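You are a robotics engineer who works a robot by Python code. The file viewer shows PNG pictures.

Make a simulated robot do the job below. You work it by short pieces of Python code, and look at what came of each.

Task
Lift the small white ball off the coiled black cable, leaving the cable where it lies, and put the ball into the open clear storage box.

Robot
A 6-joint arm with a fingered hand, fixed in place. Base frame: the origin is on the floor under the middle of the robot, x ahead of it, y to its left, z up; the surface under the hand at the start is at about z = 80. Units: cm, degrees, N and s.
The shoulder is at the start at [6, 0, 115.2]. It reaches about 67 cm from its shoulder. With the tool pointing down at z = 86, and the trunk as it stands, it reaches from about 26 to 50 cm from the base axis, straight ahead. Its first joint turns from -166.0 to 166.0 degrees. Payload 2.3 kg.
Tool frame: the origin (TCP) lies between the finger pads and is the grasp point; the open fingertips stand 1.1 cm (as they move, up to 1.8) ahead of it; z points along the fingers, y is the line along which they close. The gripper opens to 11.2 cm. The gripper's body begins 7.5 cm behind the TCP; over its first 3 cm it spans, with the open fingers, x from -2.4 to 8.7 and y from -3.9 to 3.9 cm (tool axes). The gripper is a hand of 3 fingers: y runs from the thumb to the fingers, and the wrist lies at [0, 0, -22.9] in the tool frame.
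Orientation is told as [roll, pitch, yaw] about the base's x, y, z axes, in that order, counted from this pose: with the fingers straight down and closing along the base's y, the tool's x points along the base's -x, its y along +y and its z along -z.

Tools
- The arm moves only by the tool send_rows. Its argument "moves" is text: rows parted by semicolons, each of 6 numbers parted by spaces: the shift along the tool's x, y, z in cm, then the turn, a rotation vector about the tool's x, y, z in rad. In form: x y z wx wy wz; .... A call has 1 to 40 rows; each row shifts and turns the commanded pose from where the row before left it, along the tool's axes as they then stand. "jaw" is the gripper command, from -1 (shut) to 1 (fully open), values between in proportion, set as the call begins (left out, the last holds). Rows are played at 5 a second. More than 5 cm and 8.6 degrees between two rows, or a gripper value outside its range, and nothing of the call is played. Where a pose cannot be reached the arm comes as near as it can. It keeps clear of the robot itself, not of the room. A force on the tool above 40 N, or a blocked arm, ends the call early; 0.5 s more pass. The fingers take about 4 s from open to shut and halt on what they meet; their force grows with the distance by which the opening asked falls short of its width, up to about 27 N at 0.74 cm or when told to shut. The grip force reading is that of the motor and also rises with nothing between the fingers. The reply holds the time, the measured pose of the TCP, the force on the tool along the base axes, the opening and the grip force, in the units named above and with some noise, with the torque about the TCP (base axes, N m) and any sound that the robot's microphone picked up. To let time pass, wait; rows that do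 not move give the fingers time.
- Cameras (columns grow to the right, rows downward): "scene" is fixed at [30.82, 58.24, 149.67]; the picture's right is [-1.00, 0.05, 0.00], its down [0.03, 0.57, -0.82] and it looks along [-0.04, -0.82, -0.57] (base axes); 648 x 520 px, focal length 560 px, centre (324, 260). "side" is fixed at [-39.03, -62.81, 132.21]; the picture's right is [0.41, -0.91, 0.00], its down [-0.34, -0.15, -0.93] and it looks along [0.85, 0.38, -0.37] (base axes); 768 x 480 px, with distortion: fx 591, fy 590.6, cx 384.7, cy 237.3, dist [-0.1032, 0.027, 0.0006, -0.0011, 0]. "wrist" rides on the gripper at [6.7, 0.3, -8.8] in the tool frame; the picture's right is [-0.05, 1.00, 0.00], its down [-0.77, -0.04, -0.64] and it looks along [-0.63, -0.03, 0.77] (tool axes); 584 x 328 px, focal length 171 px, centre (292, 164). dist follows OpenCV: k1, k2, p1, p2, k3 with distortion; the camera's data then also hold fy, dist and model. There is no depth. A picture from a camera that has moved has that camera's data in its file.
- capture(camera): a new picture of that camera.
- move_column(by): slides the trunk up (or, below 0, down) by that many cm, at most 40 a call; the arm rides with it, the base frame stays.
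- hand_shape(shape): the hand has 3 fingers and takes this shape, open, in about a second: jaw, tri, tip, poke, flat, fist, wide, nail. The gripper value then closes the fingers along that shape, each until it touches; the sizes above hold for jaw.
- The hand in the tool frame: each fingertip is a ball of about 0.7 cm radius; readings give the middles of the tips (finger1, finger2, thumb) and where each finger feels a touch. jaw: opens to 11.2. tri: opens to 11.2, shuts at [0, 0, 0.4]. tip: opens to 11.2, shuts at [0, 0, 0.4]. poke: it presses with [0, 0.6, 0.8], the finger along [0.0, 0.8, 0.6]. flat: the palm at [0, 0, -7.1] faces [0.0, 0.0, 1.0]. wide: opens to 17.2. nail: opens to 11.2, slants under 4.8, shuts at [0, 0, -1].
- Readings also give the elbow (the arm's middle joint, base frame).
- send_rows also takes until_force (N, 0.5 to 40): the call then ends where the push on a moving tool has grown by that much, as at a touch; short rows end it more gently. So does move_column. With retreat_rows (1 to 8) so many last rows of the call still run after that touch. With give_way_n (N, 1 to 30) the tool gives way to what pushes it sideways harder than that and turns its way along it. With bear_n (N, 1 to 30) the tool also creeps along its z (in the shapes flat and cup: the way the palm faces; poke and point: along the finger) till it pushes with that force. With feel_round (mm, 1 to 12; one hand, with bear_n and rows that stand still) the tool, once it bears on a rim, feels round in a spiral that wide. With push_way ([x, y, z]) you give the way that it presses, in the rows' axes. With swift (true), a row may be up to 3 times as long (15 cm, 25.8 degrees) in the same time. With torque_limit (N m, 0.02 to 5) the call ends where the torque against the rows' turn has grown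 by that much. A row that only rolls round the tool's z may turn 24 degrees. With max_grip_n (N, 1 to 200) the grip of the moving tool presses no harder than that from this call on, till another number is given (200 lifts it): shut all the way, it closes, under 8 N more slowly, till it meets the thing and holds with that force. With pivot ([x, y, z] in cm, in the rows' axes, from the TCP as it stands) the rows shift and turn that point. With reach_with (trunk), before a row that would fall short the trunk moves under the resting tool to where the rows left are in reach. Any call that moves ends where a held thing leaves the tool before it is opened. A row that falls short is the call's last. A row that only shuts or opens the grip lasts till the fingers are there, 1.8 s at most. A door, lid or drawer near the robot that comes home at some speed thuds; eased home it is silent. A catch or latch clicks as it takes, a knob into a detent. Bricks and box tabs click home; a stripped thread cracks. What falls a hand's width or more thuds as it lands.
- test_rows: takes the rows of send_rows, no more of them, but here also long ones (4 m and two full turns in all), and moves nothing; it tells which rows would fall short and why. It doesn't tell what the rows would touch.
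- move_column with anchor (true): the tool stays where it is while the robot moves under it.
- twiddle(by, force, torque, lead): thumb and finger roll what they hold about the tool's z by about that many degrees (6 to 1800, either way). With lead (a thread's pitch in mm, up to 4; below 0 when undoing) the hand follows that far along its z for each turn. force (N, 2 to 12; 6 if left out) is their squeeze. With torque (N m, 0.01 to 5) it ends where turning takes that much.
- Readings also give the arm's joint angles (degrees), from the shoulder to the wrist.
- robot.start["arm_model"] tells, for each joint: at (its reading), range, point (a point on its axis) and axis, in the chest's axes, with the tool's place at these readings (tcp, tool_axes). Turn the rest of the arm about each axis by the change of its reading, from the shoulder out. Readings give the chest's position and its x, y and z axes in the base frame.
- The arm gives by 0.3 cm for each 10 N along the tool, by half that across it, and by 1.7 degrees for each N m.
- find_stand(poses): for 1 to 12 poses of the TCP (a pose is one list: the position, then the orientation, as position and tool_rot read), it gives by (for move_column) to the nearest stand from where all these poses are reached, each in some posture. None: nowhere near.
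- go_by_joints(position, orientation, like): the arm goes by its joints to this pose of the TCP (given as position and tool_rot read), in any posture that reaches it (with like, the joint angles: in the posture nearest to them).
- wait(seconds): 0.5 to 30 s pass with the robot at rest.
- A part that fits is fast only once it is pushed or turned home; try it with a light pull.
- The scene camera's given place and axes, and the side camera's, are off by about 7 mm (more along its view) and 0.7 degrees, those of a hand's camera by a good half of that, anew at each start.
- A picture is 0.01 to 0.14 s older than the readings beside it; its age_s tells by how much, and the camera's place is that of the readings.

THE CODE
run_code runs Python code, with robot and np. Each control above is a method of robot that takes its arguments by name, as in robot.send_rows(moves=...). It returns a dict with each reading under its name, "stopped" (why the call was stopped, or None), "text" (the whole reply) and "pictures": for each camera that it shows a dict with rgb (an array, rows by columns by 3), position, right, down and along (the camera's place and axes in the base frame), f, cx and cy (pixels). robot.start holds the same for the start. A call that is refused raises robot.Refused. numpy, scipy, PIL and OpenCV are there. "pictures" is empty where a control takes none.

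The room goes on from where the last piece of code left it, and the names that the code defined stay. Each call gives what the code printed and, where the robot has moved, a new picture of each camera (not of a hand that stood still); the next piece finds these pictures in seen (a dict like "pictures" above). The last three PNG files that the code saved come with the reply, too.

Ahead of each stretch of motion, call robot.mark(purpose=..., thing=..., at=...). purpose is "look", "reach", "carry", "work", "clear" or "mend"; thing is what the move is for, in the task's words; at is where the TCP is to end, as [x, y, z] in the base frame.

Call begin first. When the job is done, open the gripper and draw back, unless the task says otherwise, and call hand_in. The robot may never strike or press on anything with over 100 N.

Request:
begin()

```text
The code runs in /workdir/runs/start0.
time: 0.0
position: [29.05, -4.99, 114.12]
tool_rot: [0.0, -0.1, -0.1]
force: [-1.0, 0.1, 0.5]
wrist_torque: [0.02, 0.02, 0.01]
width: 11.17
grip_force: 0.0
shape: jaw
fingertips: [[1.03, 6.27, 0.45], [-0.98, 6.21, 0.47], [0.02, -6.3, 0.42]]
joint angles: [12.6, -1.7, 0.0, 102.9, -28.3, 94.3, -130.8]
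elbow: [8.25, -0.57, 138.23]
trunk travel left (down, up): [-50.7, 8.3]
chest position: [-0.08, 0.14, 115.14]
chest axes: [[1.0, -0.0002, 0.0007], [0.0002, 1.0, -0.001], [-0.0007, 0.001, 1.0]]
at 0 s; pictures: scene, wrist, side
```

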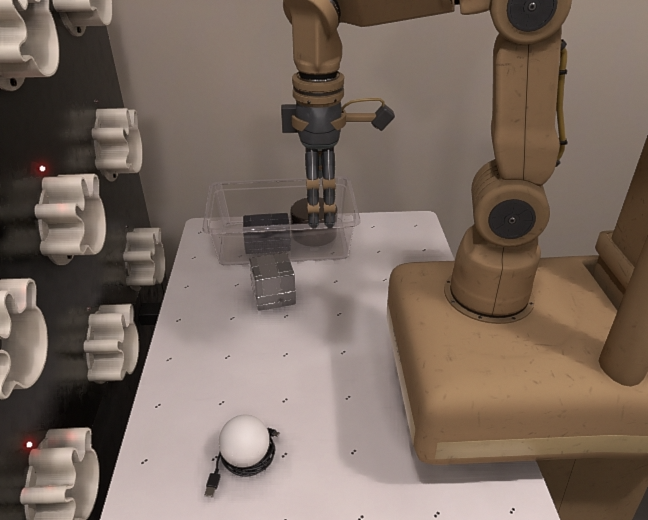

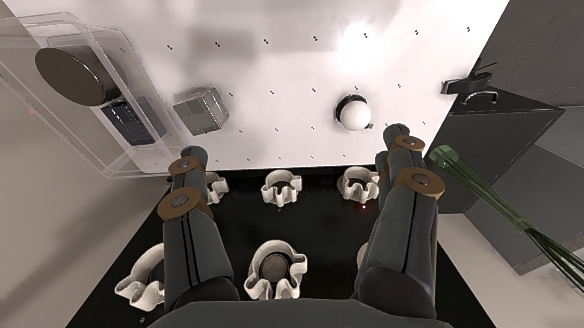

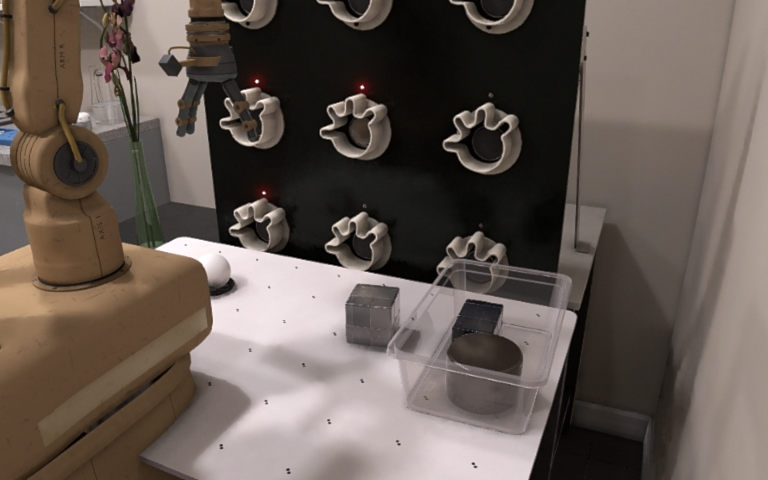

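```python
from PIL import Image
import cv2
P=robot.start['pictures']
for k,v in P.items():
    print(k,{a:b for a,b in v.items() if a!='rgb'})
print(robot.start['arm_model'])
def crop(pic,box,s,name):
    im=Image.fromarray(np.asarray(pic['rgb']).astype(np.uint8)).crop(box)
    im=im.resize((im.width*s,im.height*s),Image.BICUBIC); im.save(name)
crop(P['scene'],(190,400,300,510),8,'a.png')
crop(P['scene'],(190,160,380,320),5,'b.png')
crop(P['side'],(330,240,600,450),4,'c.png')
```

```text
scene {'position': array([ 30.82,  58.24, 149.67]), 'right': array([-0.9989,  0.0471,  0.    ]), 'down': array([ 0.0269,  0.5709, -0.8206]), 'along': array([-0.0387, -0.8197, -0.5715]), 'f': 560.5, 'cx': 324.0, 'cy': 260.0, 'age_s': 0.082}
wrist {'position': array([ 22.34,  -4.68, 122.76]), 'right': array([ 4.850e-02,  9.988e-01, -8.000e-04]), 'down': array([ 0.7701, -0.0369,  0.6368]), 'along': array([ 0.636 , -0.0314, -0.771 ]), 'f': 171.4, 'cx': 292.0, 'cy': 164.0, 'age_s': 0.047}
side {'position': array([-39.03, -62.81, 132.21]), 'right': array([ 0.4072, -0.9133,  0.    ]), 'down': array([-0.3418, -0.1524, -0.9274]), 'along': array([ 0.847 ,  0.3777, -0.3742]), 'f': 591.0, 'cx': 384.7, 'cy': 237.3, 'fy': 590.6, 'dist': array([-0.1032,  0.027 ,  0.0006, -0.0011,  0.    ]), 'model': 'radial', 'age_s': 0.08}
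{'at': [12.58, -1.71, 0.0, 102.85, -28.29, 94.31, -130.82], 'range': [[-164.0, 164.0], [-84.0, 118.0], [0.0, 0.0], [2.0, 147.0], [-164.0, 164.0], [-164.0, 164.0], [-172.0, 172.0]], 'point': [[6.08, -0.1, -14.12], [6.09, -0.12, 0.01], [5.89, -0.08, 6.87], [8.36, -0.65, 22.96], [15.4, -2.22, 24.59], [29.15, -5.28, 21.8], [29.15, -5.27, 14.8]], 'axis': [[-0.0007, 0.001, -1.0], [0.2177, 0.976, 0.0008], [0.0, 0.0, 0.0], [0.2177, 0.976, 0.0008], [0.9575, -0.2134, -0.1942], [0.5672, 0.6552, -0.4991], [0.0, 0.0017, -1.0]], 'slides': [False, False, False, False, False, False, False], 'tcp': [29.15, -5.24, -1.07], 'tool_axes': [[-1.0, 0.0017, 0.0], [0.0017, 1.0, 0.0017], [0.0, 0.0017, -1.0]]}
at 0 s; pictures: a.png, b.png, c.png
```

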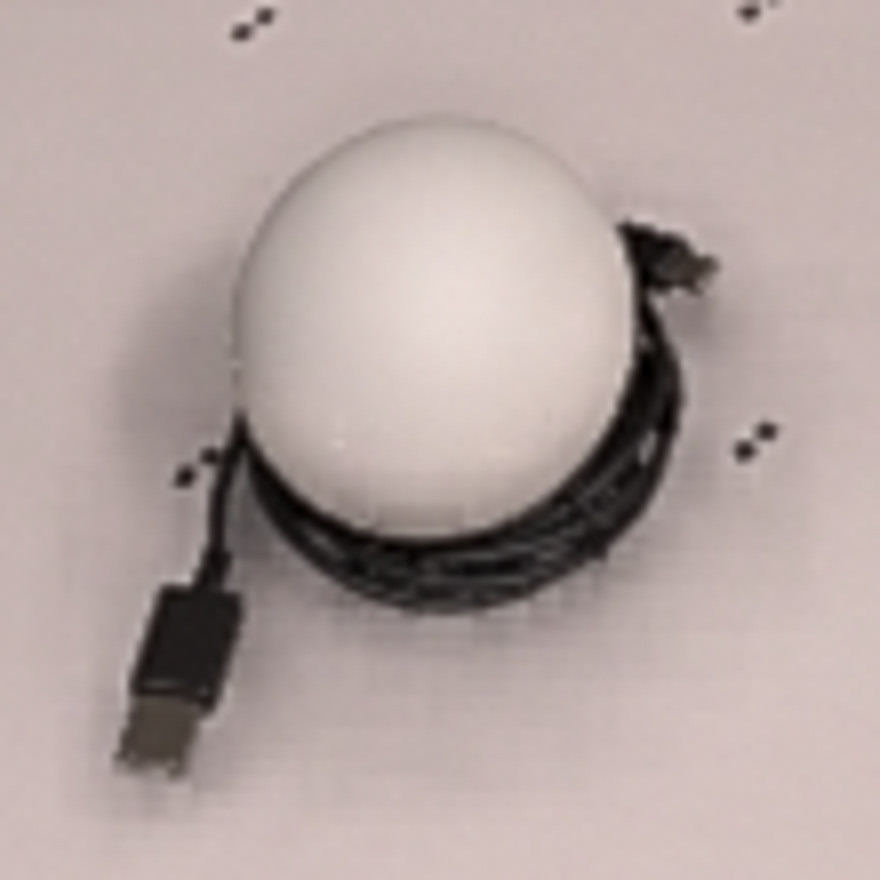

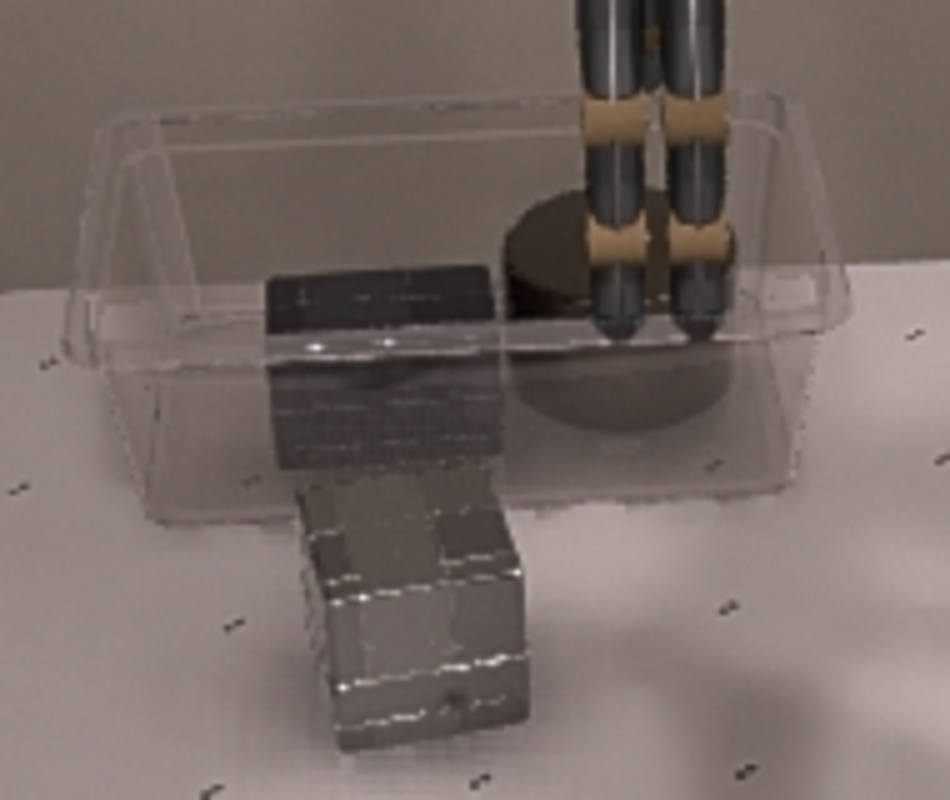

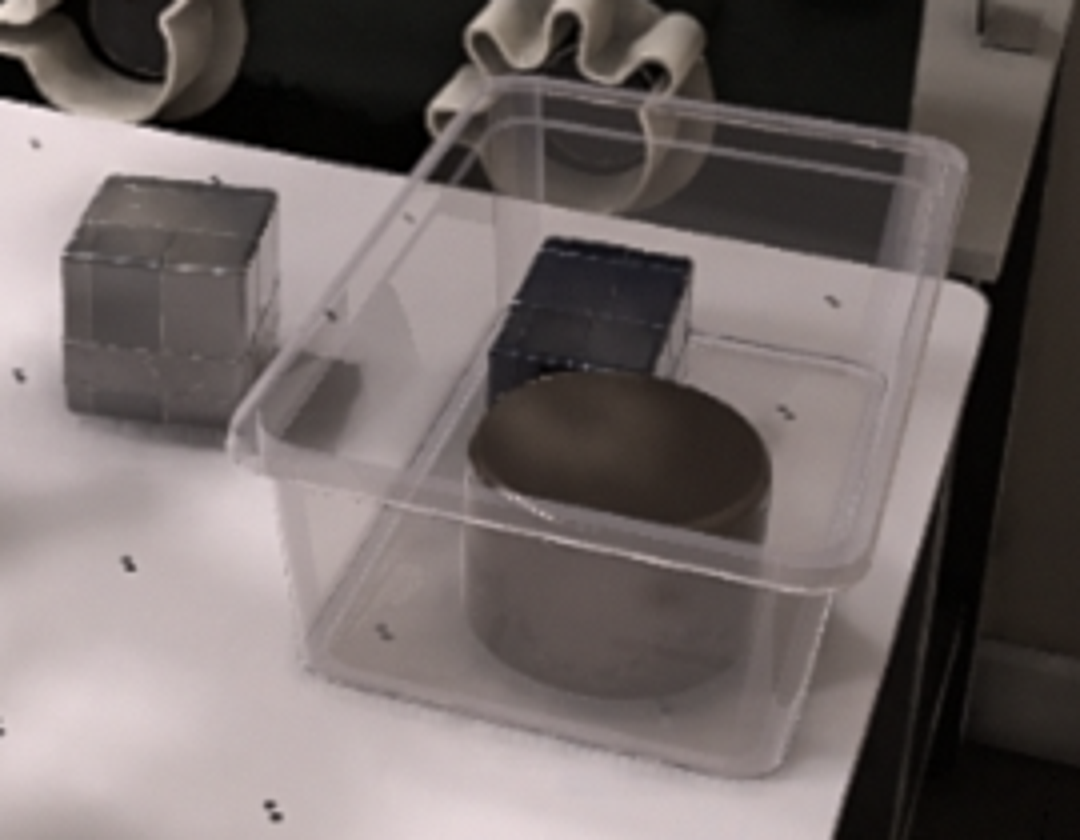

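```python
def ray(pic,u,v):
    if 'dist' in pic:
        K=np.array([[pic['f'],0,pic['cx']],[0,pic['fy'],pic['cy']],[0,0,1]])
        x,y=cv2.undistortPoints(np.array([[[u,v]]],float),K,np.array(pic['dist']))[0,0]
    else:
        x=(u-pic['cx'])/pic['f']; y=(v-pic['cy'])/pic['f']
    d=x*np.array(pic['right'])+y*np.array(pic['down'])+np.array(pic['along'])
    return np.array(pic['position']),d/np.linalg.norm(d)
def onz(pic,u,v,z):
    o,d=ray(pic,u,v); return o+d*(z-o[2])/d[2]
def tri(*obs):
    A=np.zeros((3,3));b=np.zeros(3);R=[]
    for pic,u,v in obs:
        o,d=ray(pic,u,v);M=np.eye(3)-np.outer(d,d);A+=M;b+=M@o;R.append((o,M))
    p=np.linalg.solve(A,b)
    return p.round(2),[round(float(np.linalg.norm(M@(p-o))),2) for o,M in R]
def proj(pic,p):
    q=np.array(p)-pic['position'];x,y,z=q@pic['right'],q@pic['down'],q@pic['along']
    x/=z;y/=z
    if 'dist' in pic:
        k1,k2,p1,p2,k3=pic['dist'];r2=x*x+y*y;s=1+k1*r2+k2*r2*r2
        x,y=x*s+2*p1*x*y+p2*(r2+2*x*x),y*s+p1*(r2+2*y*y)+2*p2*x*y
    return np.array([pic['cx']+pic['f']*x,pic['cy']+pic.get('fy',pic['f'])*y])
crop(P['wrist'],(0,0,240,200),5,'a.png')
crop(P['wrist'],(310,75,400,150),10,'b.png')
crop(P['side'],(180,235,260,310),10,'c.png')
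S,W,D=P['scene'],P['wrist'],P['side']
print(tri((S,244.5,441),(W,355,115),(D,213,270)))
```

```text
(array([39.65,  8.57, 84.87]), [0.19, 0.5, 0.54])
at 0 s; pictures: a.png, b.png, c.png
```

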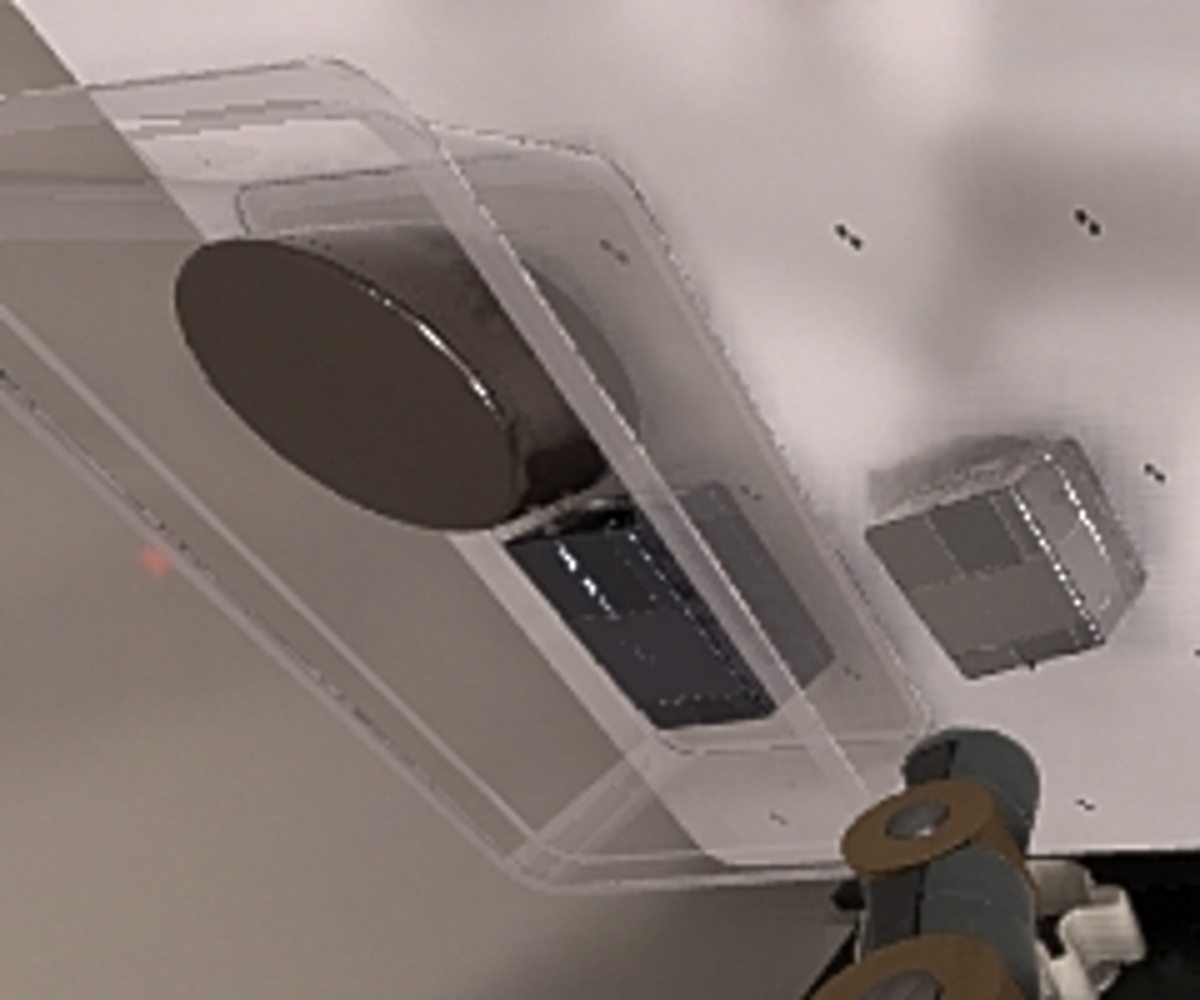

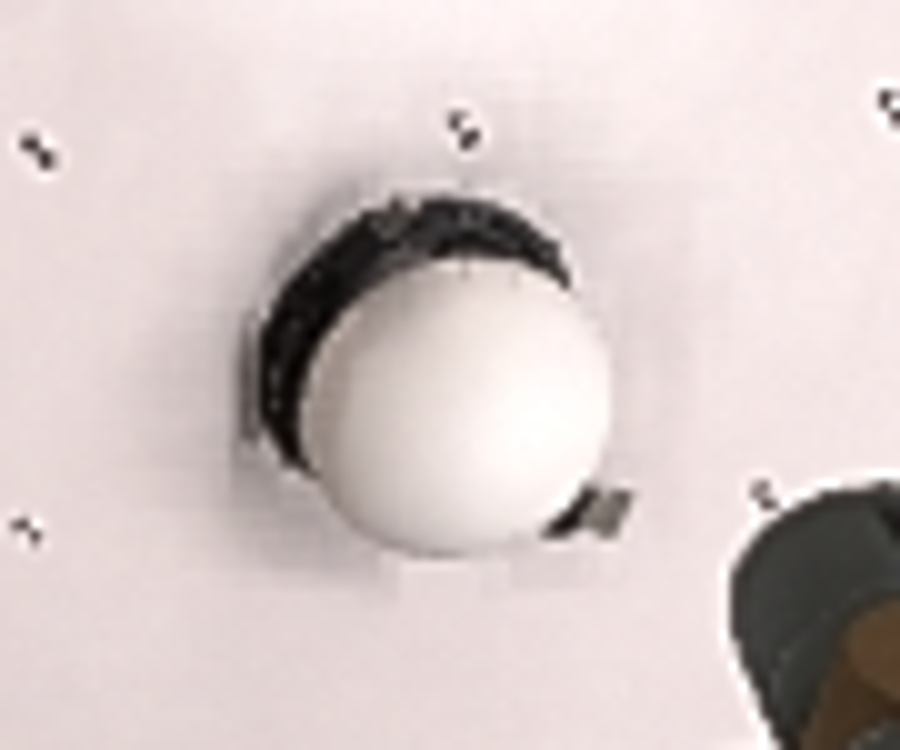

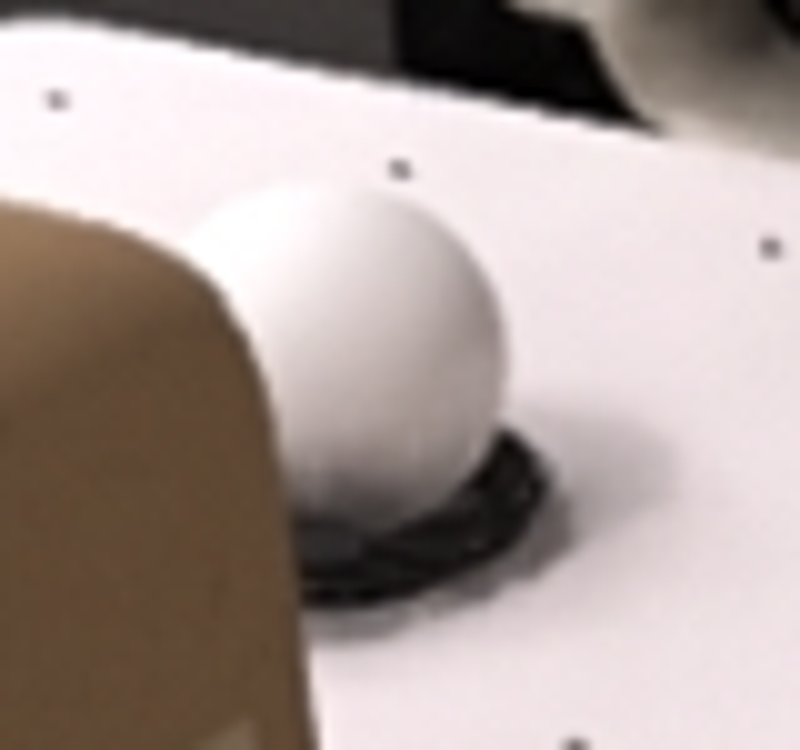

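```python
from scipy import ndimage as ndi
def dots(pic,thr=14):
    g=cv2.cvtColor(np.asarray(pic['rgb']).astype(np.uint8),cv2.COLOR_RGB2GRAY)
    bg=cv2.medianBlur(g,11).astype(float);d=bg-g
    m=(d>thr)&(bg>100)
    lab,n=ndi.label(ndi.binary_dilation(m,iterations=2))
    out=[]
    for i,s in enumerate(ndi.find_objects(lab)):
        h,w=s[0].stop-s[0].start,s[1].stop-s[1].start
        if h>13 or w>14: continue
        mm=(lab[s]==i+1)*np.clip(d[s]-4,0,None)
        if mm.sum()<60: continue
        cy,cx=ndi.center_of_mass(mm)
        u,v=cx+s[1].start+.5,cy+s[0].start+.5
        p=onz(pic,u,v,80)
        if 0<p[0]<60 and -65<p[1]<40 and ray(pic,u,v)[1][2]<0: out.append((u,v,p[0],p[1]))
    return np.array(out)
import itertools
DD={k:dots(P[k]) for k in P}
for k in DD: print(k);print(DD[k].round(1))
def top(pic,z,x0=5,x1=65,y0=-70,y1=30,s=8):
    xs=np.arange(x1,x0,-1/s);ys=np.arange(y1,y0,-1/s)
    X,Y=np.meshgrid(xs,ys,indexing='ij')
    pts=np.stack([X,Y,np.full_like(X,z)],-1)
    uv=proj(pic,pts)
    return cv2.remap(np.asarray(pic['rgb']).astype(np.uint8),(uv[0]-.5).astype(np.float32),(uv[1]-.5).astype(np.float32),cv2.INTER_CUBIC)
Image.fromarray(np.vstack([top(P[k],80) for k in P])).save('a.png')
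```

```text
scene
[[ 3.363e+02  2.096e+02  2.200e+01 -6.360e+01]
 [ 2.309e+02  2.160e+02  4.800e+01 -6.160e+01]
 [ 3.377e+02  2.206e+02  2.200e+01 -5.820e+01]
 [ 2.280e+02  2.237e+02  4.840e+01 -5.800e+01]
 [ 4.157e+02  2.259e+02  3.600e+00 -5.490e+01]
 [ 2.442e+02  2.259e+02  4.440e+01 -5.680e+01]
 [ 3.730e+02  2.270e+02  1.380e+01 -5.480e+01]
 [ 3.444e+02  2.280e+02  2.060e+01 -5.470e+01]
 [ 2.288e+02  2.338e+02  4.780e+01 -5.340e+01]
 [ 2.445e+02  2.346e+02  4.410e+01 -5.290e+01]
 [ 2.212e+02  2.412e+02  4.920e+01 -5.030e+01]
 [ 4.243e+02  2.501e+02  3.600e+00 -4.450e+01]
 [ 3.786e+02  2.519e+02  1.380e+01 -4.430e+01]
 [ 3.328e+02  2.532e+02  2.400e+01 -4.420e+01]
 [ 1.940e+02  2.578e+02  5.450e+01 -4.390e+01]
 [ 2.216e+02  2.640e+02  4.820e+01 -4.120e+01]
 [ 2.984e+02  2.628e+02  3.170e+01 -4.090e+01]
 [ 2.409e+02  2.645e+02  4.400e+01 -4.080e+01]
 [ 3.940e+02  2.700e+02  1.150e+01 -3.730e+01]
 [ 2.511e+02  2.775e+02  4.160e+01 -3.600e+01]
 [ 3.848e+02  2.800e+02  1.390e+01 -3.390e+01]
 [ 3.358e+02  2.816e+02  2.400e+01 -3.380e+01]
 [ 2.368e+02  2.851e+02  4.430e+01 -3.360e+01]
 [ 1.867e+02  2.869e+02  5.450e+01 -3.340e+01]
 [ 3.391e+02  3.145e+02  2.410e+01 -2.340e+01]
 [ 4.621e+02  3.130e+02  5.000e-01 -2.270e+01]
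 [ 2.860e+02  3.164e+02  3.420e+01 -2.330e+01]
 [ 2.322e+02  3.185e+02  4.440e+01 -2.320e+01]
 [ 1.785e+02  3.205e+02  5.440e+01 -2.310e+01]
 [ 3.433e+02  3.526e+02  2.410e+01 -1.310e+01]
 [ 2.856e+02  3.549e+02  3.420e+01 -1.300e+01]
 [ 2.274e+02  3.572e+02  4.430e+01 -1.290e+01]
 [ 1.691e+02  3.595e+02  5.430e+01 -1.280e+01]
 [ 4.505e+02  3.590e+02  5.600e+00 -1.060e+01]
 [ 3.481e+02  3.978e+02  2.410e+01 -2.800e+00]
 [ 2.850e+02  4.005e+02  3.420e+01 -2.700e+00]
 [ 2.216e+02  4.031e+02  4.430e+01 -2.600e+00]
 [ 1.579e+02  4.059e+02  5.430e+01 -2.500e+00]
 [ 4.079e+02  4.291e+02  1.550e+01  3.800e+00]
 [ 3.536e+02  4.522e+02  2.410e+01  7.500e+00]
 [ 2.845e+02  4.552e+02  3.420e+01  7.500e+00]
 [ 2.712e+02  4.609e+02  3.610e+01  8.400e+00]
 [ 1.444e+02  4.616e+02  5.420e+01  7.600e+00]
 [ 2.650e+02  4.697e+02  3.690e+01  9.800e+00]
 [ 2.357e+02  4.744e+02  4.100e+01  1.030e+01]
 [ 2.103e+02  4.751e+02  4.450e+01  1.030e+01]
 [ 2.558e+02  4.740e+02  3.810e+01  1.040e+01]
 [ 2.196e+02  4.767e+02  4.320e+01  1.060e+01]
 [ 2.505e+02  4.763e+02  3.890e+01  1.070e+01]
 [ 4.219e+02  4.817e+02  1.510e+01  1.270e+01]
 [ 2.074e+02  4.847e+02  4.470e+01  1.180e+01]
 [ 2.166e+02  4.869e+02  4.340e+01  1.220e+01]
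 [ 5.124e+02  5.109e+02  3.900e+00  1.750e+01]
 [ 4.369e+02  5.146e+02  1.400e+01  1.760e+01]
 [ 3.611e+02  5.177e+02  2.400e+01  1.750e+01]
 [ 2.855e+02  5.195e+02  3.390e+01  1.730e+01]]
wrist
[[ 2.220e+01  2.560e+01  2.030e+01 -5.710e+01]
 [ 4.685e+02  2.930e+01  2.500e+01  2.980e+01]
 [ 4.166e+02  3.250e+01  2.510e+01  1.990e+01]
 [ 3.656e+02  3.550e+01  2.510e+01  9.900e+00]
 [ 3.424e+02  3.500e+01  2.480e+01  5.200e+00]
 [ 1.200e+00  3.540e+01  2.150e+01 -6.290e+01]
 [ 3.154e+02  3.860e+01  2.510e+01 -1.000e-01]
 [ 8.480e+01  4.010e+01  2.310e+01 -4.680e+01]
 [ 2.660e+02  4.150e+01  2.510e+01 -1.010e+01]
 [ 2.175e+02  4.450e+01  2.510e+01 -2.020e+01]
 [ 9.010e+01  4.790e+01  2.440e+01 -4.680e+01]
 [ 1.698e+02  4.740e+01  2.510e+01 -3.020e+01]
 [ 3.850e+01  5.240e+01  2.460e+01 -5.830e+01]
 [ 1.229e+02  5.030e+01  2.510e+01 -4.030e+01]
 [ 3.560e+01  6.290e+01  2.640e+01 -6.080e+01]
 [ 1.439e+02  6.910e+01  2.870e+01 -3.800e+01]
 [ 1.489e+02  7.840e+01  3.060e+01 -3.790e+01]
 [ 4.633e+02  7.580e+01  3.350e+01  3.360e+01]
 [ 4.240e+01  7.720e+01  2.920e+01 -6.210e+01]
 [ 3.992e+02  8.580e+01  3.500e+01  1.990e+01]
 [ 1.545e+02  8.730e+01  3.260e+01 -3.780e+01]
 [ 3.139e+02  9.020e+01  3.500e+01 -1.000e-01]
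 [ 2.722e+02  9.250e+01  3.510e+01 -1.010e+01]
 [ 2.310e+02  9.470e+01  3.510e+01 -2.010e+01]
 [ 1.750e+02  9.620e+01  3.480e+01 -3.390e+01]
 [ 1.463e+02  9.800e+01  3.490e+01 -4.110e+01]
 [ 2.031e+02  9.840e+01  3.570e+01 -2.730e+01]
 [ 1.365e+02  9.930e+01  3.510e+01 -4.380e+01]
 [ 1.753e+02  1.067e+02  3.740e+01 -3.510e+01]
 [ 1.023e+02  1.099e+02  3.730e+01 -5.420e+01]
 [ 4.240e+02  1.230e+02  4.500e+01  2.990e+01]
 [ 3.127e+02  1.280e+02  4.500e+01 -1.000e-01]
 [ 2.765e+02  1.298e+02  4.510e+01 -1.010e+01]
 [ 2.408e+02  1.314e+02  4.510e+01 -2.020e+01]
 [ 1.528e+02  1.417e+02  4.720e+01 -4.670e+01]
 [ 1.232e+02  1.510e+02  5.000e+01 -5.760e+01]
 [ 1.577e+02  1.495e+02  5.000e+01 -4.670e+01]
 [ 3.777e+02  1.548e+02  5.520e+01  2.030e+01]
 [ 3.441e+02  1.558e+02  5.510e+01  9.900e+00]
 [ 3.120e+02  1.571e+02  5.510e+01 -0.000e+00]
 [ 2.798e+02  1.582e+02  5.500e+01 -1.010e+01]
 [ 2.484e+02  1.598e+02  5.520e+01 -2.020e+01]
 [ 2.171e+02  1.610e+02  5.520e+01 -3.020e+01]
 [ 1.708e+02  1.657e+02  5.640e+01 -4.600e+01]
 [ 1.557e+02  1.637e+02  5.540e+01 -5.050e+01]
 [ 2.137e+02  1.716e+02  5.970e+01 -3.290e+01]]
side
[[ 1.691e+02  2.418e+02  5.600e+01  3.500e+01]
 [ 1.857e+02  2.450e+02  5.610e+01  2.990e+01]
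 [ 1.538e+02  2.475e+02  5.190e+01  3.580e+01]
 [ 1.281e+02  2.572e+02  4.530e+01  3.700e+01]
 [ 2.572e+02  2.598e+02  5.600e+01  9.800e+00]
 [ 1.309e+02  2.643e+02  4.270e+01  3.350e+01]
 [ 2.964e+02  2.676e+02  5.610e+01 -1.000e-01]
 [ 3.389e+02  2.760e+02  5.610e+01 -1.020e+01]
 [ 1.324e+02  2.791e+02  3.740e+01  2.760e+01]
 [ 3.838e+02  2.852e+02  5.610e+01 -2.020e+01]
 [ 2.692e+02  2.873e+02  4.600e+01 -1.000e-01]
 [ 3.975e+02  2.893e+02  5.550e+01 -2.340e+01]
 [ 4.537e+02  2.938e+02  5.810e+01 -3.390e+01]
 [ 3.137e+02  2.971e+02  4.610e+01 -1.020e+01]
 [ 2.179e+02  2.987e+02  3.800e+01  6.000e+00]
 [ 4.676e+02  3.009e+02  5.650e+01 -3.720e+01]
 [ 4.853e+02  3.024e+02  5.720e+01 -4.040e+01]
 [ 3.937e+02  3.023e+02  5.040e+01 -2.480e+01]
 [ 5.014e+02  3.061e+02  5.700e+01 -4.350e+01]
 [ 2.376e+02  3.101e+02  3.590e+01 -1.000e-01]
 [ 4.582e+02  3.162e+02  5.020e+01 -3.730e+01]
 [ 5.382e+02  3.154e+02  5.620e+01 -5.050e+01]
 [ 4.129e+02  3.189e+02  4.610e+01 -3.030e+01]
 [ 2.844e+02  3.216e+02  3.600e+01 -1.010e+01]
 [ 3.971e+02  3.284e+02  4.190e+01 -2.900e+01]
 [ 4.053e+02  3.299e+02  4.200e+01 -3.050e+01]
 [ 4.529e+02  3.282e+02  4.590e+01 -3.780e+01]
 [ 4.176e+02  3.323e+02  4.220e+01 -3.270e+01]
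 [ 3.348e+02  3.340e+02  3.600e+01 -2.020e+01]
 [ 3.486e+02  3.418e+02  3.480e+01 -2.340e+01]
 [ 5.126e+02  3.418e+02  4.560e+01 -4.820e+01]
 [ 5.265e+02  3.432e+02  4.610e+01 -5.040e+01]
 [ 5.175e+02  3.464e+02  4.450e+01 -4.920e+01]
 [ 7.000e-01  3.471e+02  8.500e+00  2.840e+01]
 [ 4.024e+02  3.491e+02  3.630e+01 -3.230e+01]
 [ 2.502e+02  3.502e+02  2.590e+01 -1.010e+01]
 [ 4.121e+02  3.524e+02  3.610e+01 -3.410e+01]
 [ 4.392e+02  3.576e+02  3.640e+01 -3.860e+01]
 [ 4.512e+02  3.603e+02  3.640e+01 -4.060e+01]
 [ 1.909e+02  3.617e+02  1.920e+01 -3.600e+00]
 [ 3.037e+02  3.650e+02  2.590e+01 -2.020e+01]
 [ 4.264e+02  3.670e+02  3.310e+01 -3.760e+01]
 [ 4.515e+02  3.675e+02  3.460e+01 -4.120e+01]
 [ 4.647e+02  3.704e+02  3.460e+01 -4.330e+01]
 [ 3.622e+02  3.811e+02  2.590e+01 -3.020e+01]
 [ 5.366e+02  3.833e+02  3.560e+01 -5.410e+01]
 [ 5.378e+02  3.965e+02  3.260e+01 -5.480e+01]
 [ 4.261e+02  3.982e+02  2.590e+01 -4.030e+01]
 [ 2.504e+02  4.005e+02  1.520e+01 -1.790e+01]
 [ 2.663e+02  4.022e+02  1.580e+01 -2.020e+01]
 [ 4.075e+02  4.077e+02  2.290e+01 -3.870e+01]
 [ 5.340e+02  4.113e+02  2.900e+01 -5.500e+01]
 [ 4.381e+02  4.162e+02  2.280e+01 -4.320e+01]
 [ 3.292e+02  4.217e+02  1.580e+01 -3.020e+01]
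 [ 4.608e+02  4.218e+02  2.290e+01 -4.630e+01]
 [ 4.878e+02  4.284e+02  2.310e+01 -5.000e+01]
 [ 5.012e+02  4.317e+02  2.310e+01 -5.180e+01]
 [ 3.983e+02  4.429e+02  1.580e+01 -4.030e+01]
 [ 2.214e+02  4.467e+02  5.800e+00 -2.010e+01]
 [ 4.744e+02  4.653e+02  1.580e+01 -5.030e+01]
 [ 2.884e+02  4.711e+02  5.800e+00 -3.020e+01]
 [ 5.292e+02  4.785e+02  1.620e+01 -5.700e+01]]
at 0 s; pictures: a.png
```

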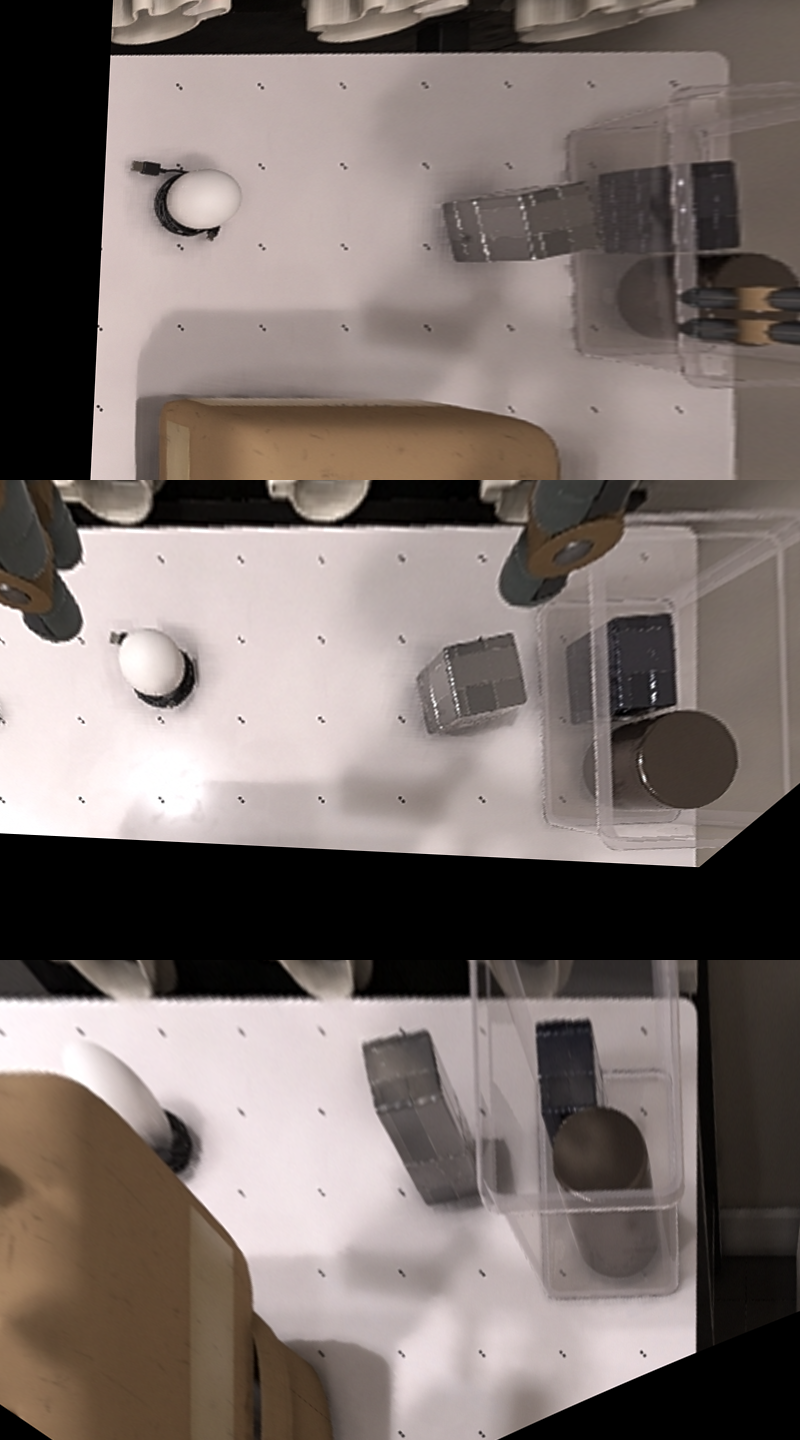

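```python
from scipy.spatial.transform import Rotation as Rot
from scipy.optimize import least_squares
def adj(pic,x):
    R=Rot.from_rotvec(x[3:]).as_matrix();q=dict(pic)
    q['position']=np.array(pic['position'])+x[:3]
    for k in('right','down','along'): q[k]=R@np.array(pic[k])
    return q
def calib(k,off):
    d=DD[k];xy=d[:,2:]-off
    g=np.stack([np.round((xy[:,0]-5)/10)*10+5,np.round(xy[:,1]/10)*10],1)
    m=(abs(xy[:,0]-g[:,0])<.45)&(abs(xy[:,1]-g[:,1])<(1.3 if k=='scene' else .5))
    G=np.c_[g[m],np.full(m.sum(),80.)];uv=d[m,:2]
    f=lambda x:np.r_[(proj(adj(P[k],x),G).T-uv).ravel()/.3,x[:3]/1,x[3:]/.015]
    r=least_squares(f,np.zeros(6),loss='soft_l1')
    print(k,m.sum(),r.x[:3].round(2),np.degrees(r.x[3:]).round(2),np.median(abs(r.fun[:-6]))*.3)
    return r.x
X={'scene':calib('scene',[-.8,-3.2]),'side':calib('side',[.95,-.2]),'wrist':calib('wrist',[.1,-.1])}
S,W,D=[adj(P[k],X[k]) for k in('scene','wrist','side')]
ball,_=tri((S,190+436/8,400+328/8),(W,310+45.6,75+40.7),(D,180+33.2,235+35.7));print(ball,_)
print('diam',50/560.5*(ball-S['position'])@S['along'],35/591*(ball-D['position'])@D['along'])
for z,n in((80.3,'a.png'),(88,'b.png'),(94,'c.png')):
    Image.fromarray(np.hstack([top(c,z,15,60,-62,-28,14) for c in(S,W,D)])).save(n)
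```

```text
scene 27 [0.39 1.02 0.38] [ 0.96 -0.43 -0.04] 0.09346148470694972
side 23 [-0.34  0.18 -0.42] [0.13 0.02 0.14] 0.06608805956474839
wrist 23 [ 0.07 -0.05 -0.02] [ 0.22  0.18 -0.05] 0.05986505621112315
[40.47  9.8  83.51] [0.07, 0.14, 0.2]
diam 7.019355994189796 6.700579638253564
at 0 s; pictures: a.png, b.png, c.png
```

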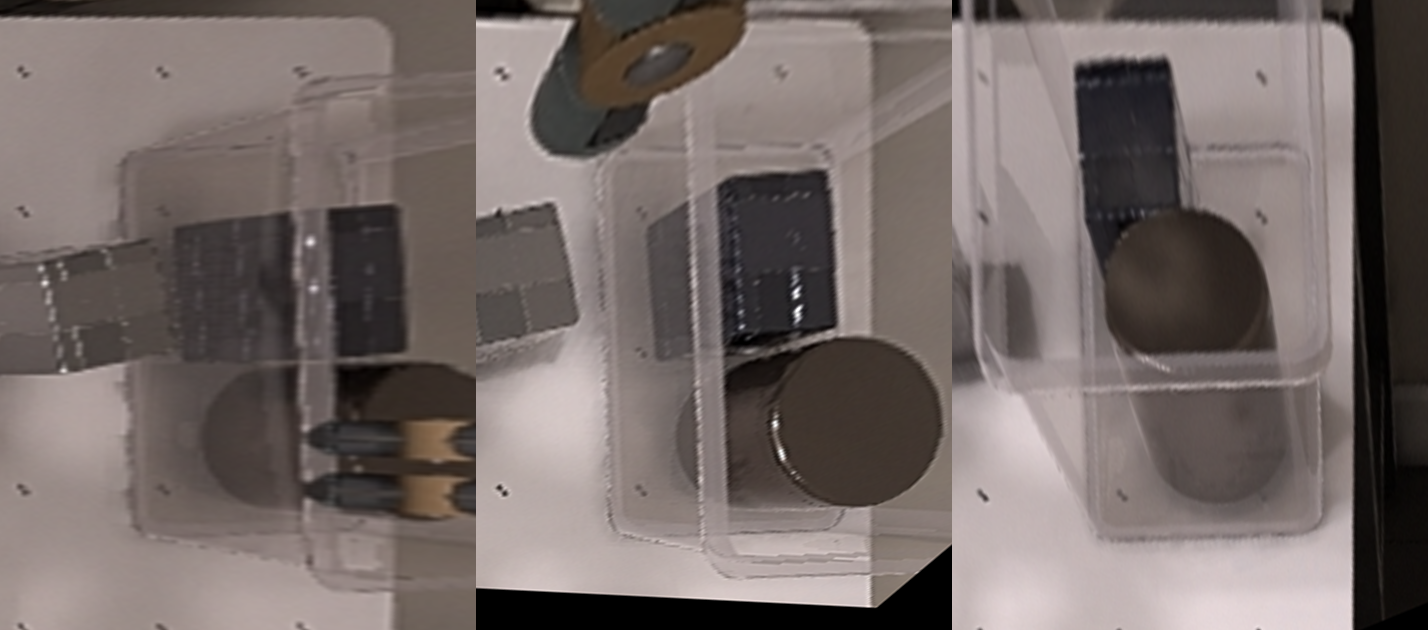

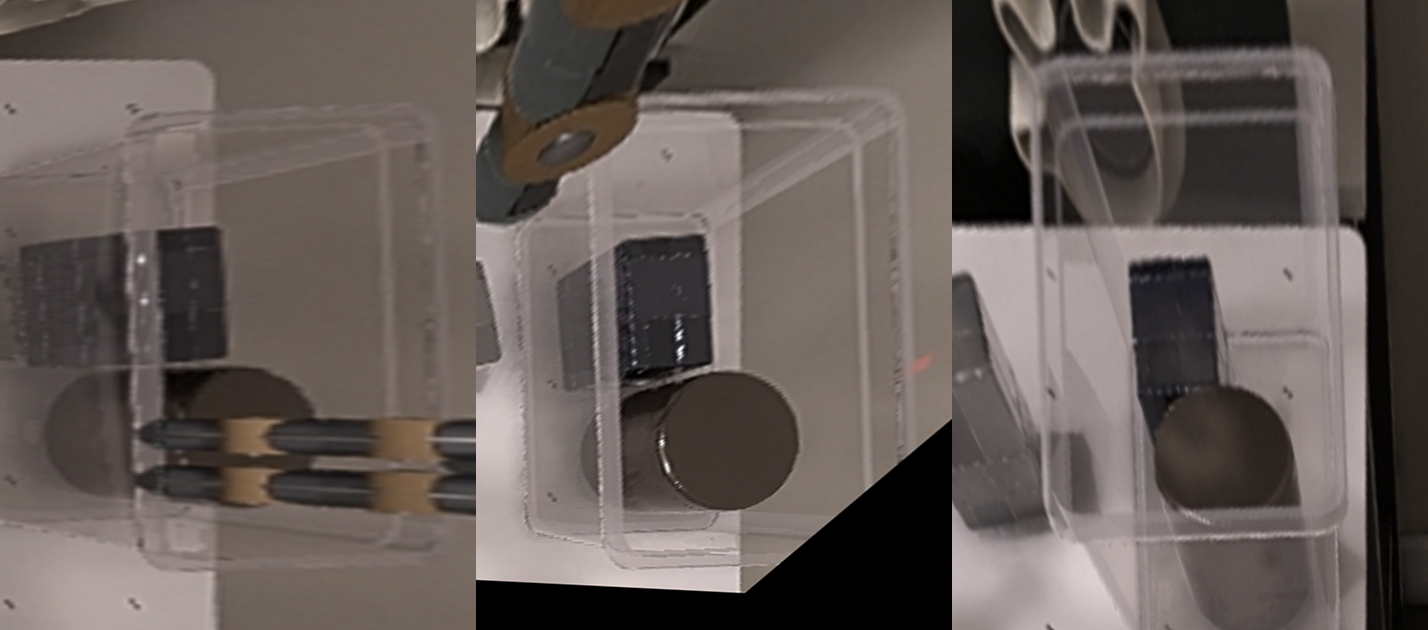

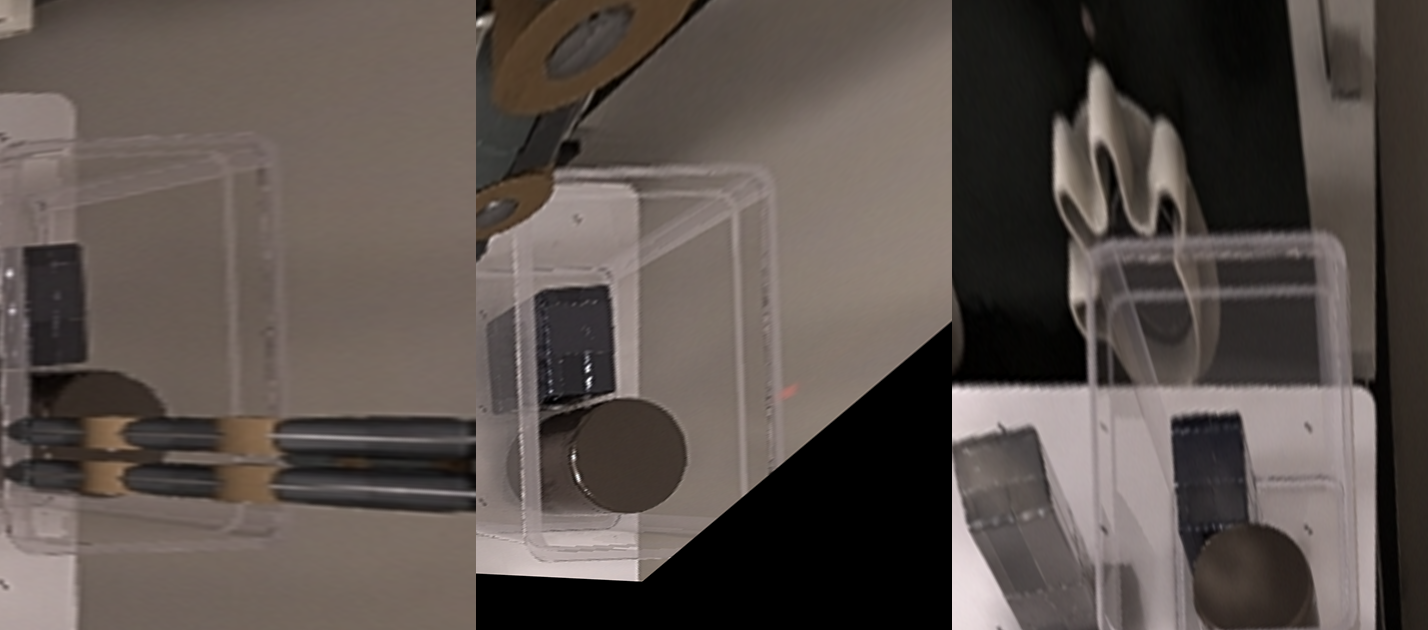

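```python
# average several still pictures
def avg(cam,n=6):
    ims=[np.asarray(robot.capture(camera=cam)['pictures'][cam]['rgb']).astype(float) for _ in range(n)]
    return np.mean(ims,0).round().astype(np.uint8)
S['rgb']=avg('scene');D['rgb']=avg('side');W['rgb']=avg('wrist')
s=lambda u,v:(S,190+u/5,160+v/5); w=lambda u,v:(W,u/5,v/5); d=lambda u,v:(D,330+u/4,240+v/4)
print('block top far-x,far-y',tri(s(266,278),w(657,729),d(692,259)))
print('block top near-x,far-y',tri(s(489,265),w(505,543),d(657,366)))
print('block top far-x,near-y',tri(w(750,720),d(548,237)))
print('block top near-x,near-y',tri(w(612,524),d(490,347)))
print('block bottom',tri(s(279,468),w(833,657)),tri(s(500,460),w(719,481)))
print('rim corner far far',tri(s(110,122),w(517,881),d(957,150)))
print('rim corner near near',tri(s(843,305),w(320,60),d(236,425)))
print('rim corner nearx fary',tri(s(788,90),d(862,562)))
print('rim corner farx neary',tri(s(70,335),d(492,78)))
print('cube top',tri(s(298,487),w(970,680),d(276,191)),tri(s(490,468),w(866,530),d(248,269)))
for z,n in((87,'a.png'),(93,'b.png'),(95,'c.png')):
    Image.fromarray(np.hstack([top(c,z,15,60,-62,-28,14) for c in(S,W,D)])).save(n)
```

```text
block top far-x,far-y (array([ 44.09, -45.8 ,  86.69]), [0.08, 0.07, 0.03])
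block top near-x,far-y (array([ 34.63, -46.5 ,  86.75]), [0.18, 0.26, 0.42])
block top far-x,near-y (array([ 43.25, -40.16,  87.11]), [0.25, 0.25])
block top near-x,near-y (array([ 33.79, -40.68,  87.04]), [0.04, 0.04])
block bottom (array([ 43.75, -40.3 ,  80.43]), [0.06, 0.06]) (array([ 34.32, -41.37,  79.8 ]), [0.03, 0.03])
rim corner far far (array([ 51.15, -54.94,  89.99]), [0.46, 0.52, 0.17])
rim corner near near (array([ 19.87, -36.45,  90.49]), [0.26, 0.28, 0.15])
rim corner nearx fary (array([ 20.82, -56.16,  90.  ]), [0.32, 0.32])
rim corner farx neary (array([ 50.64, -35.28,  90.35]), [0.36, 0.36])
cube top (array([ 41.68, -28.73,  87.45]), [0.16, 0.13, 0.07]) (array([ 34.56, -30.26,  87.32]), [0.24, 0.18, 0.37])
at 0 s; pictures: a.png, b.png, c.png
```

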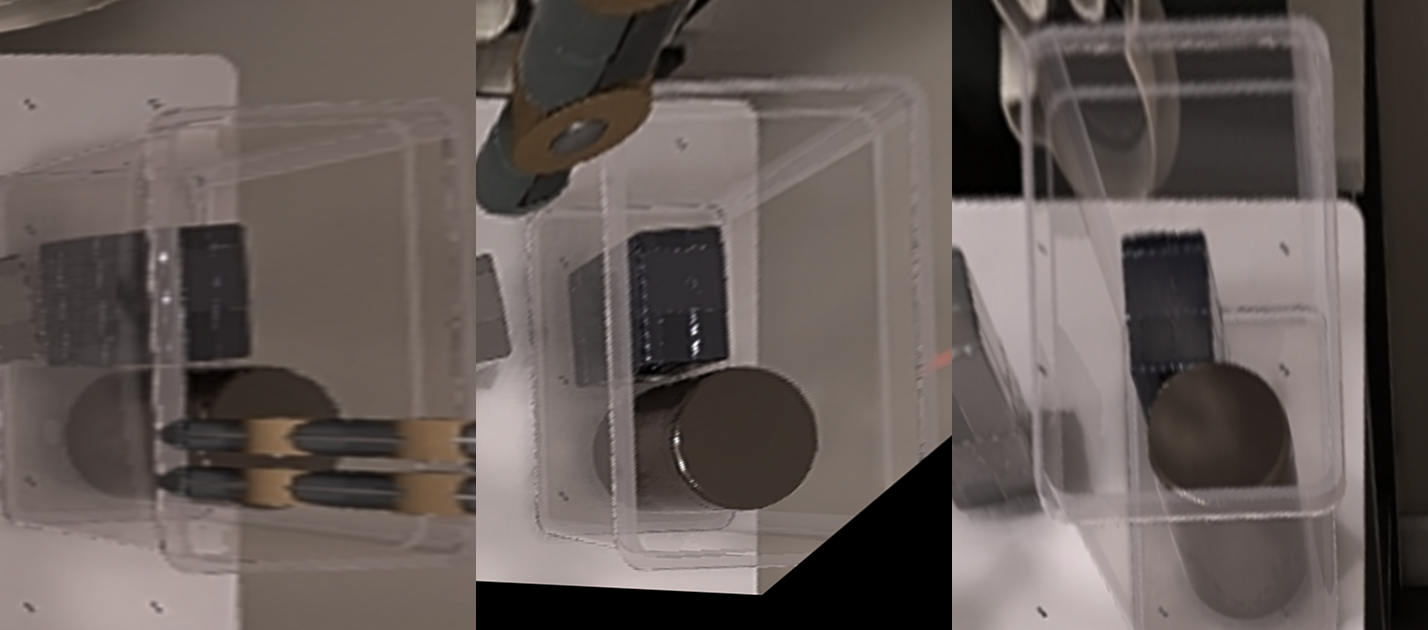

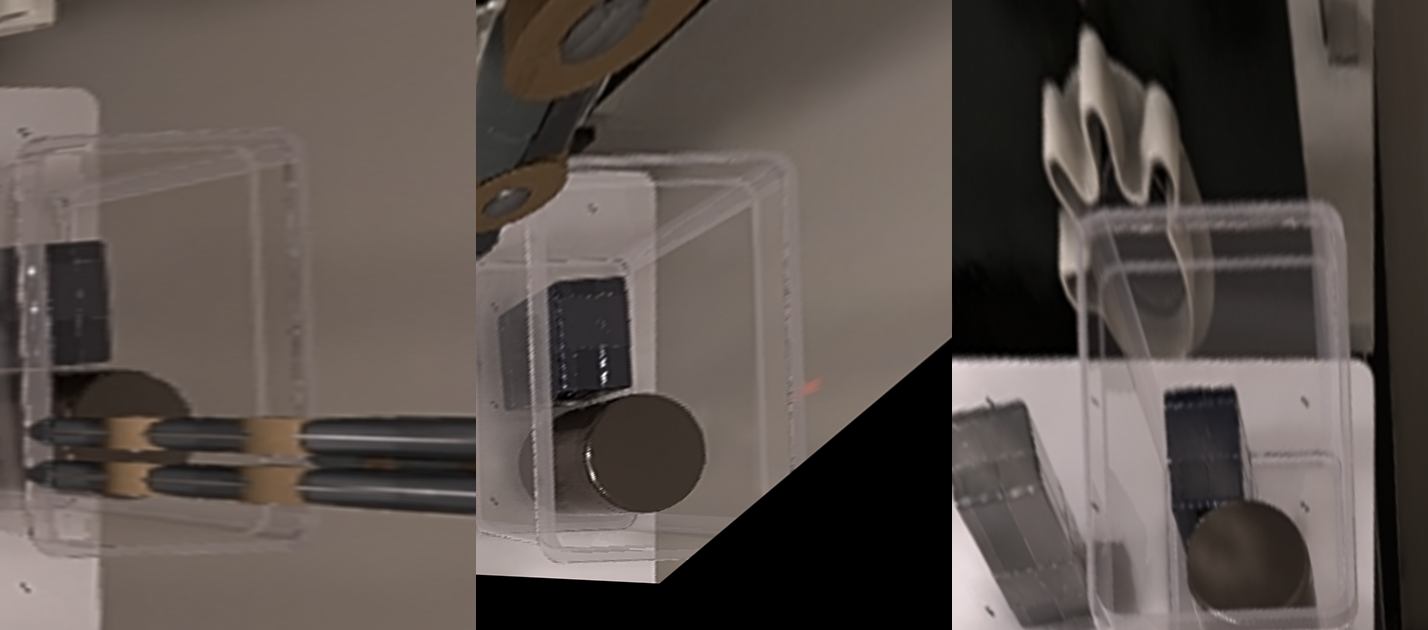

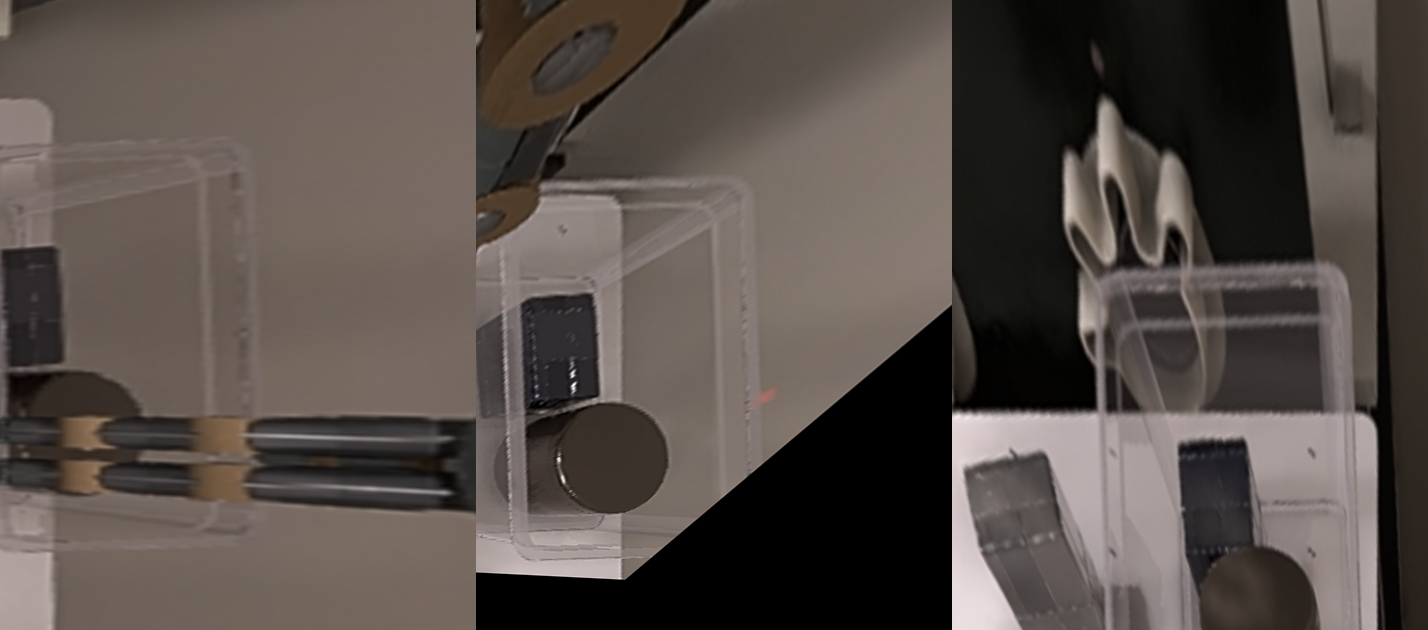

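```python
crop(D,(0,230,280,480),4,'a.png')
crop(S,(370,230,648,520),4,'b.png')
a=Image.fromarray(S['rgb']).crop((260,0,410,240)).resize((600,960),Image.BICUBIC)
b=Image.fromarray(D['rgb']).crop((150,0,280,160)).resize((780,960),Image.BICUBIC)
Image.fromarray(np.hstack([np.array(a),(255*(np.array(b)/255)**.6).astype(np.uint8)])).save('c.png')
```

```text
at 0 s; pictures: a.png, b.png, c.png
```

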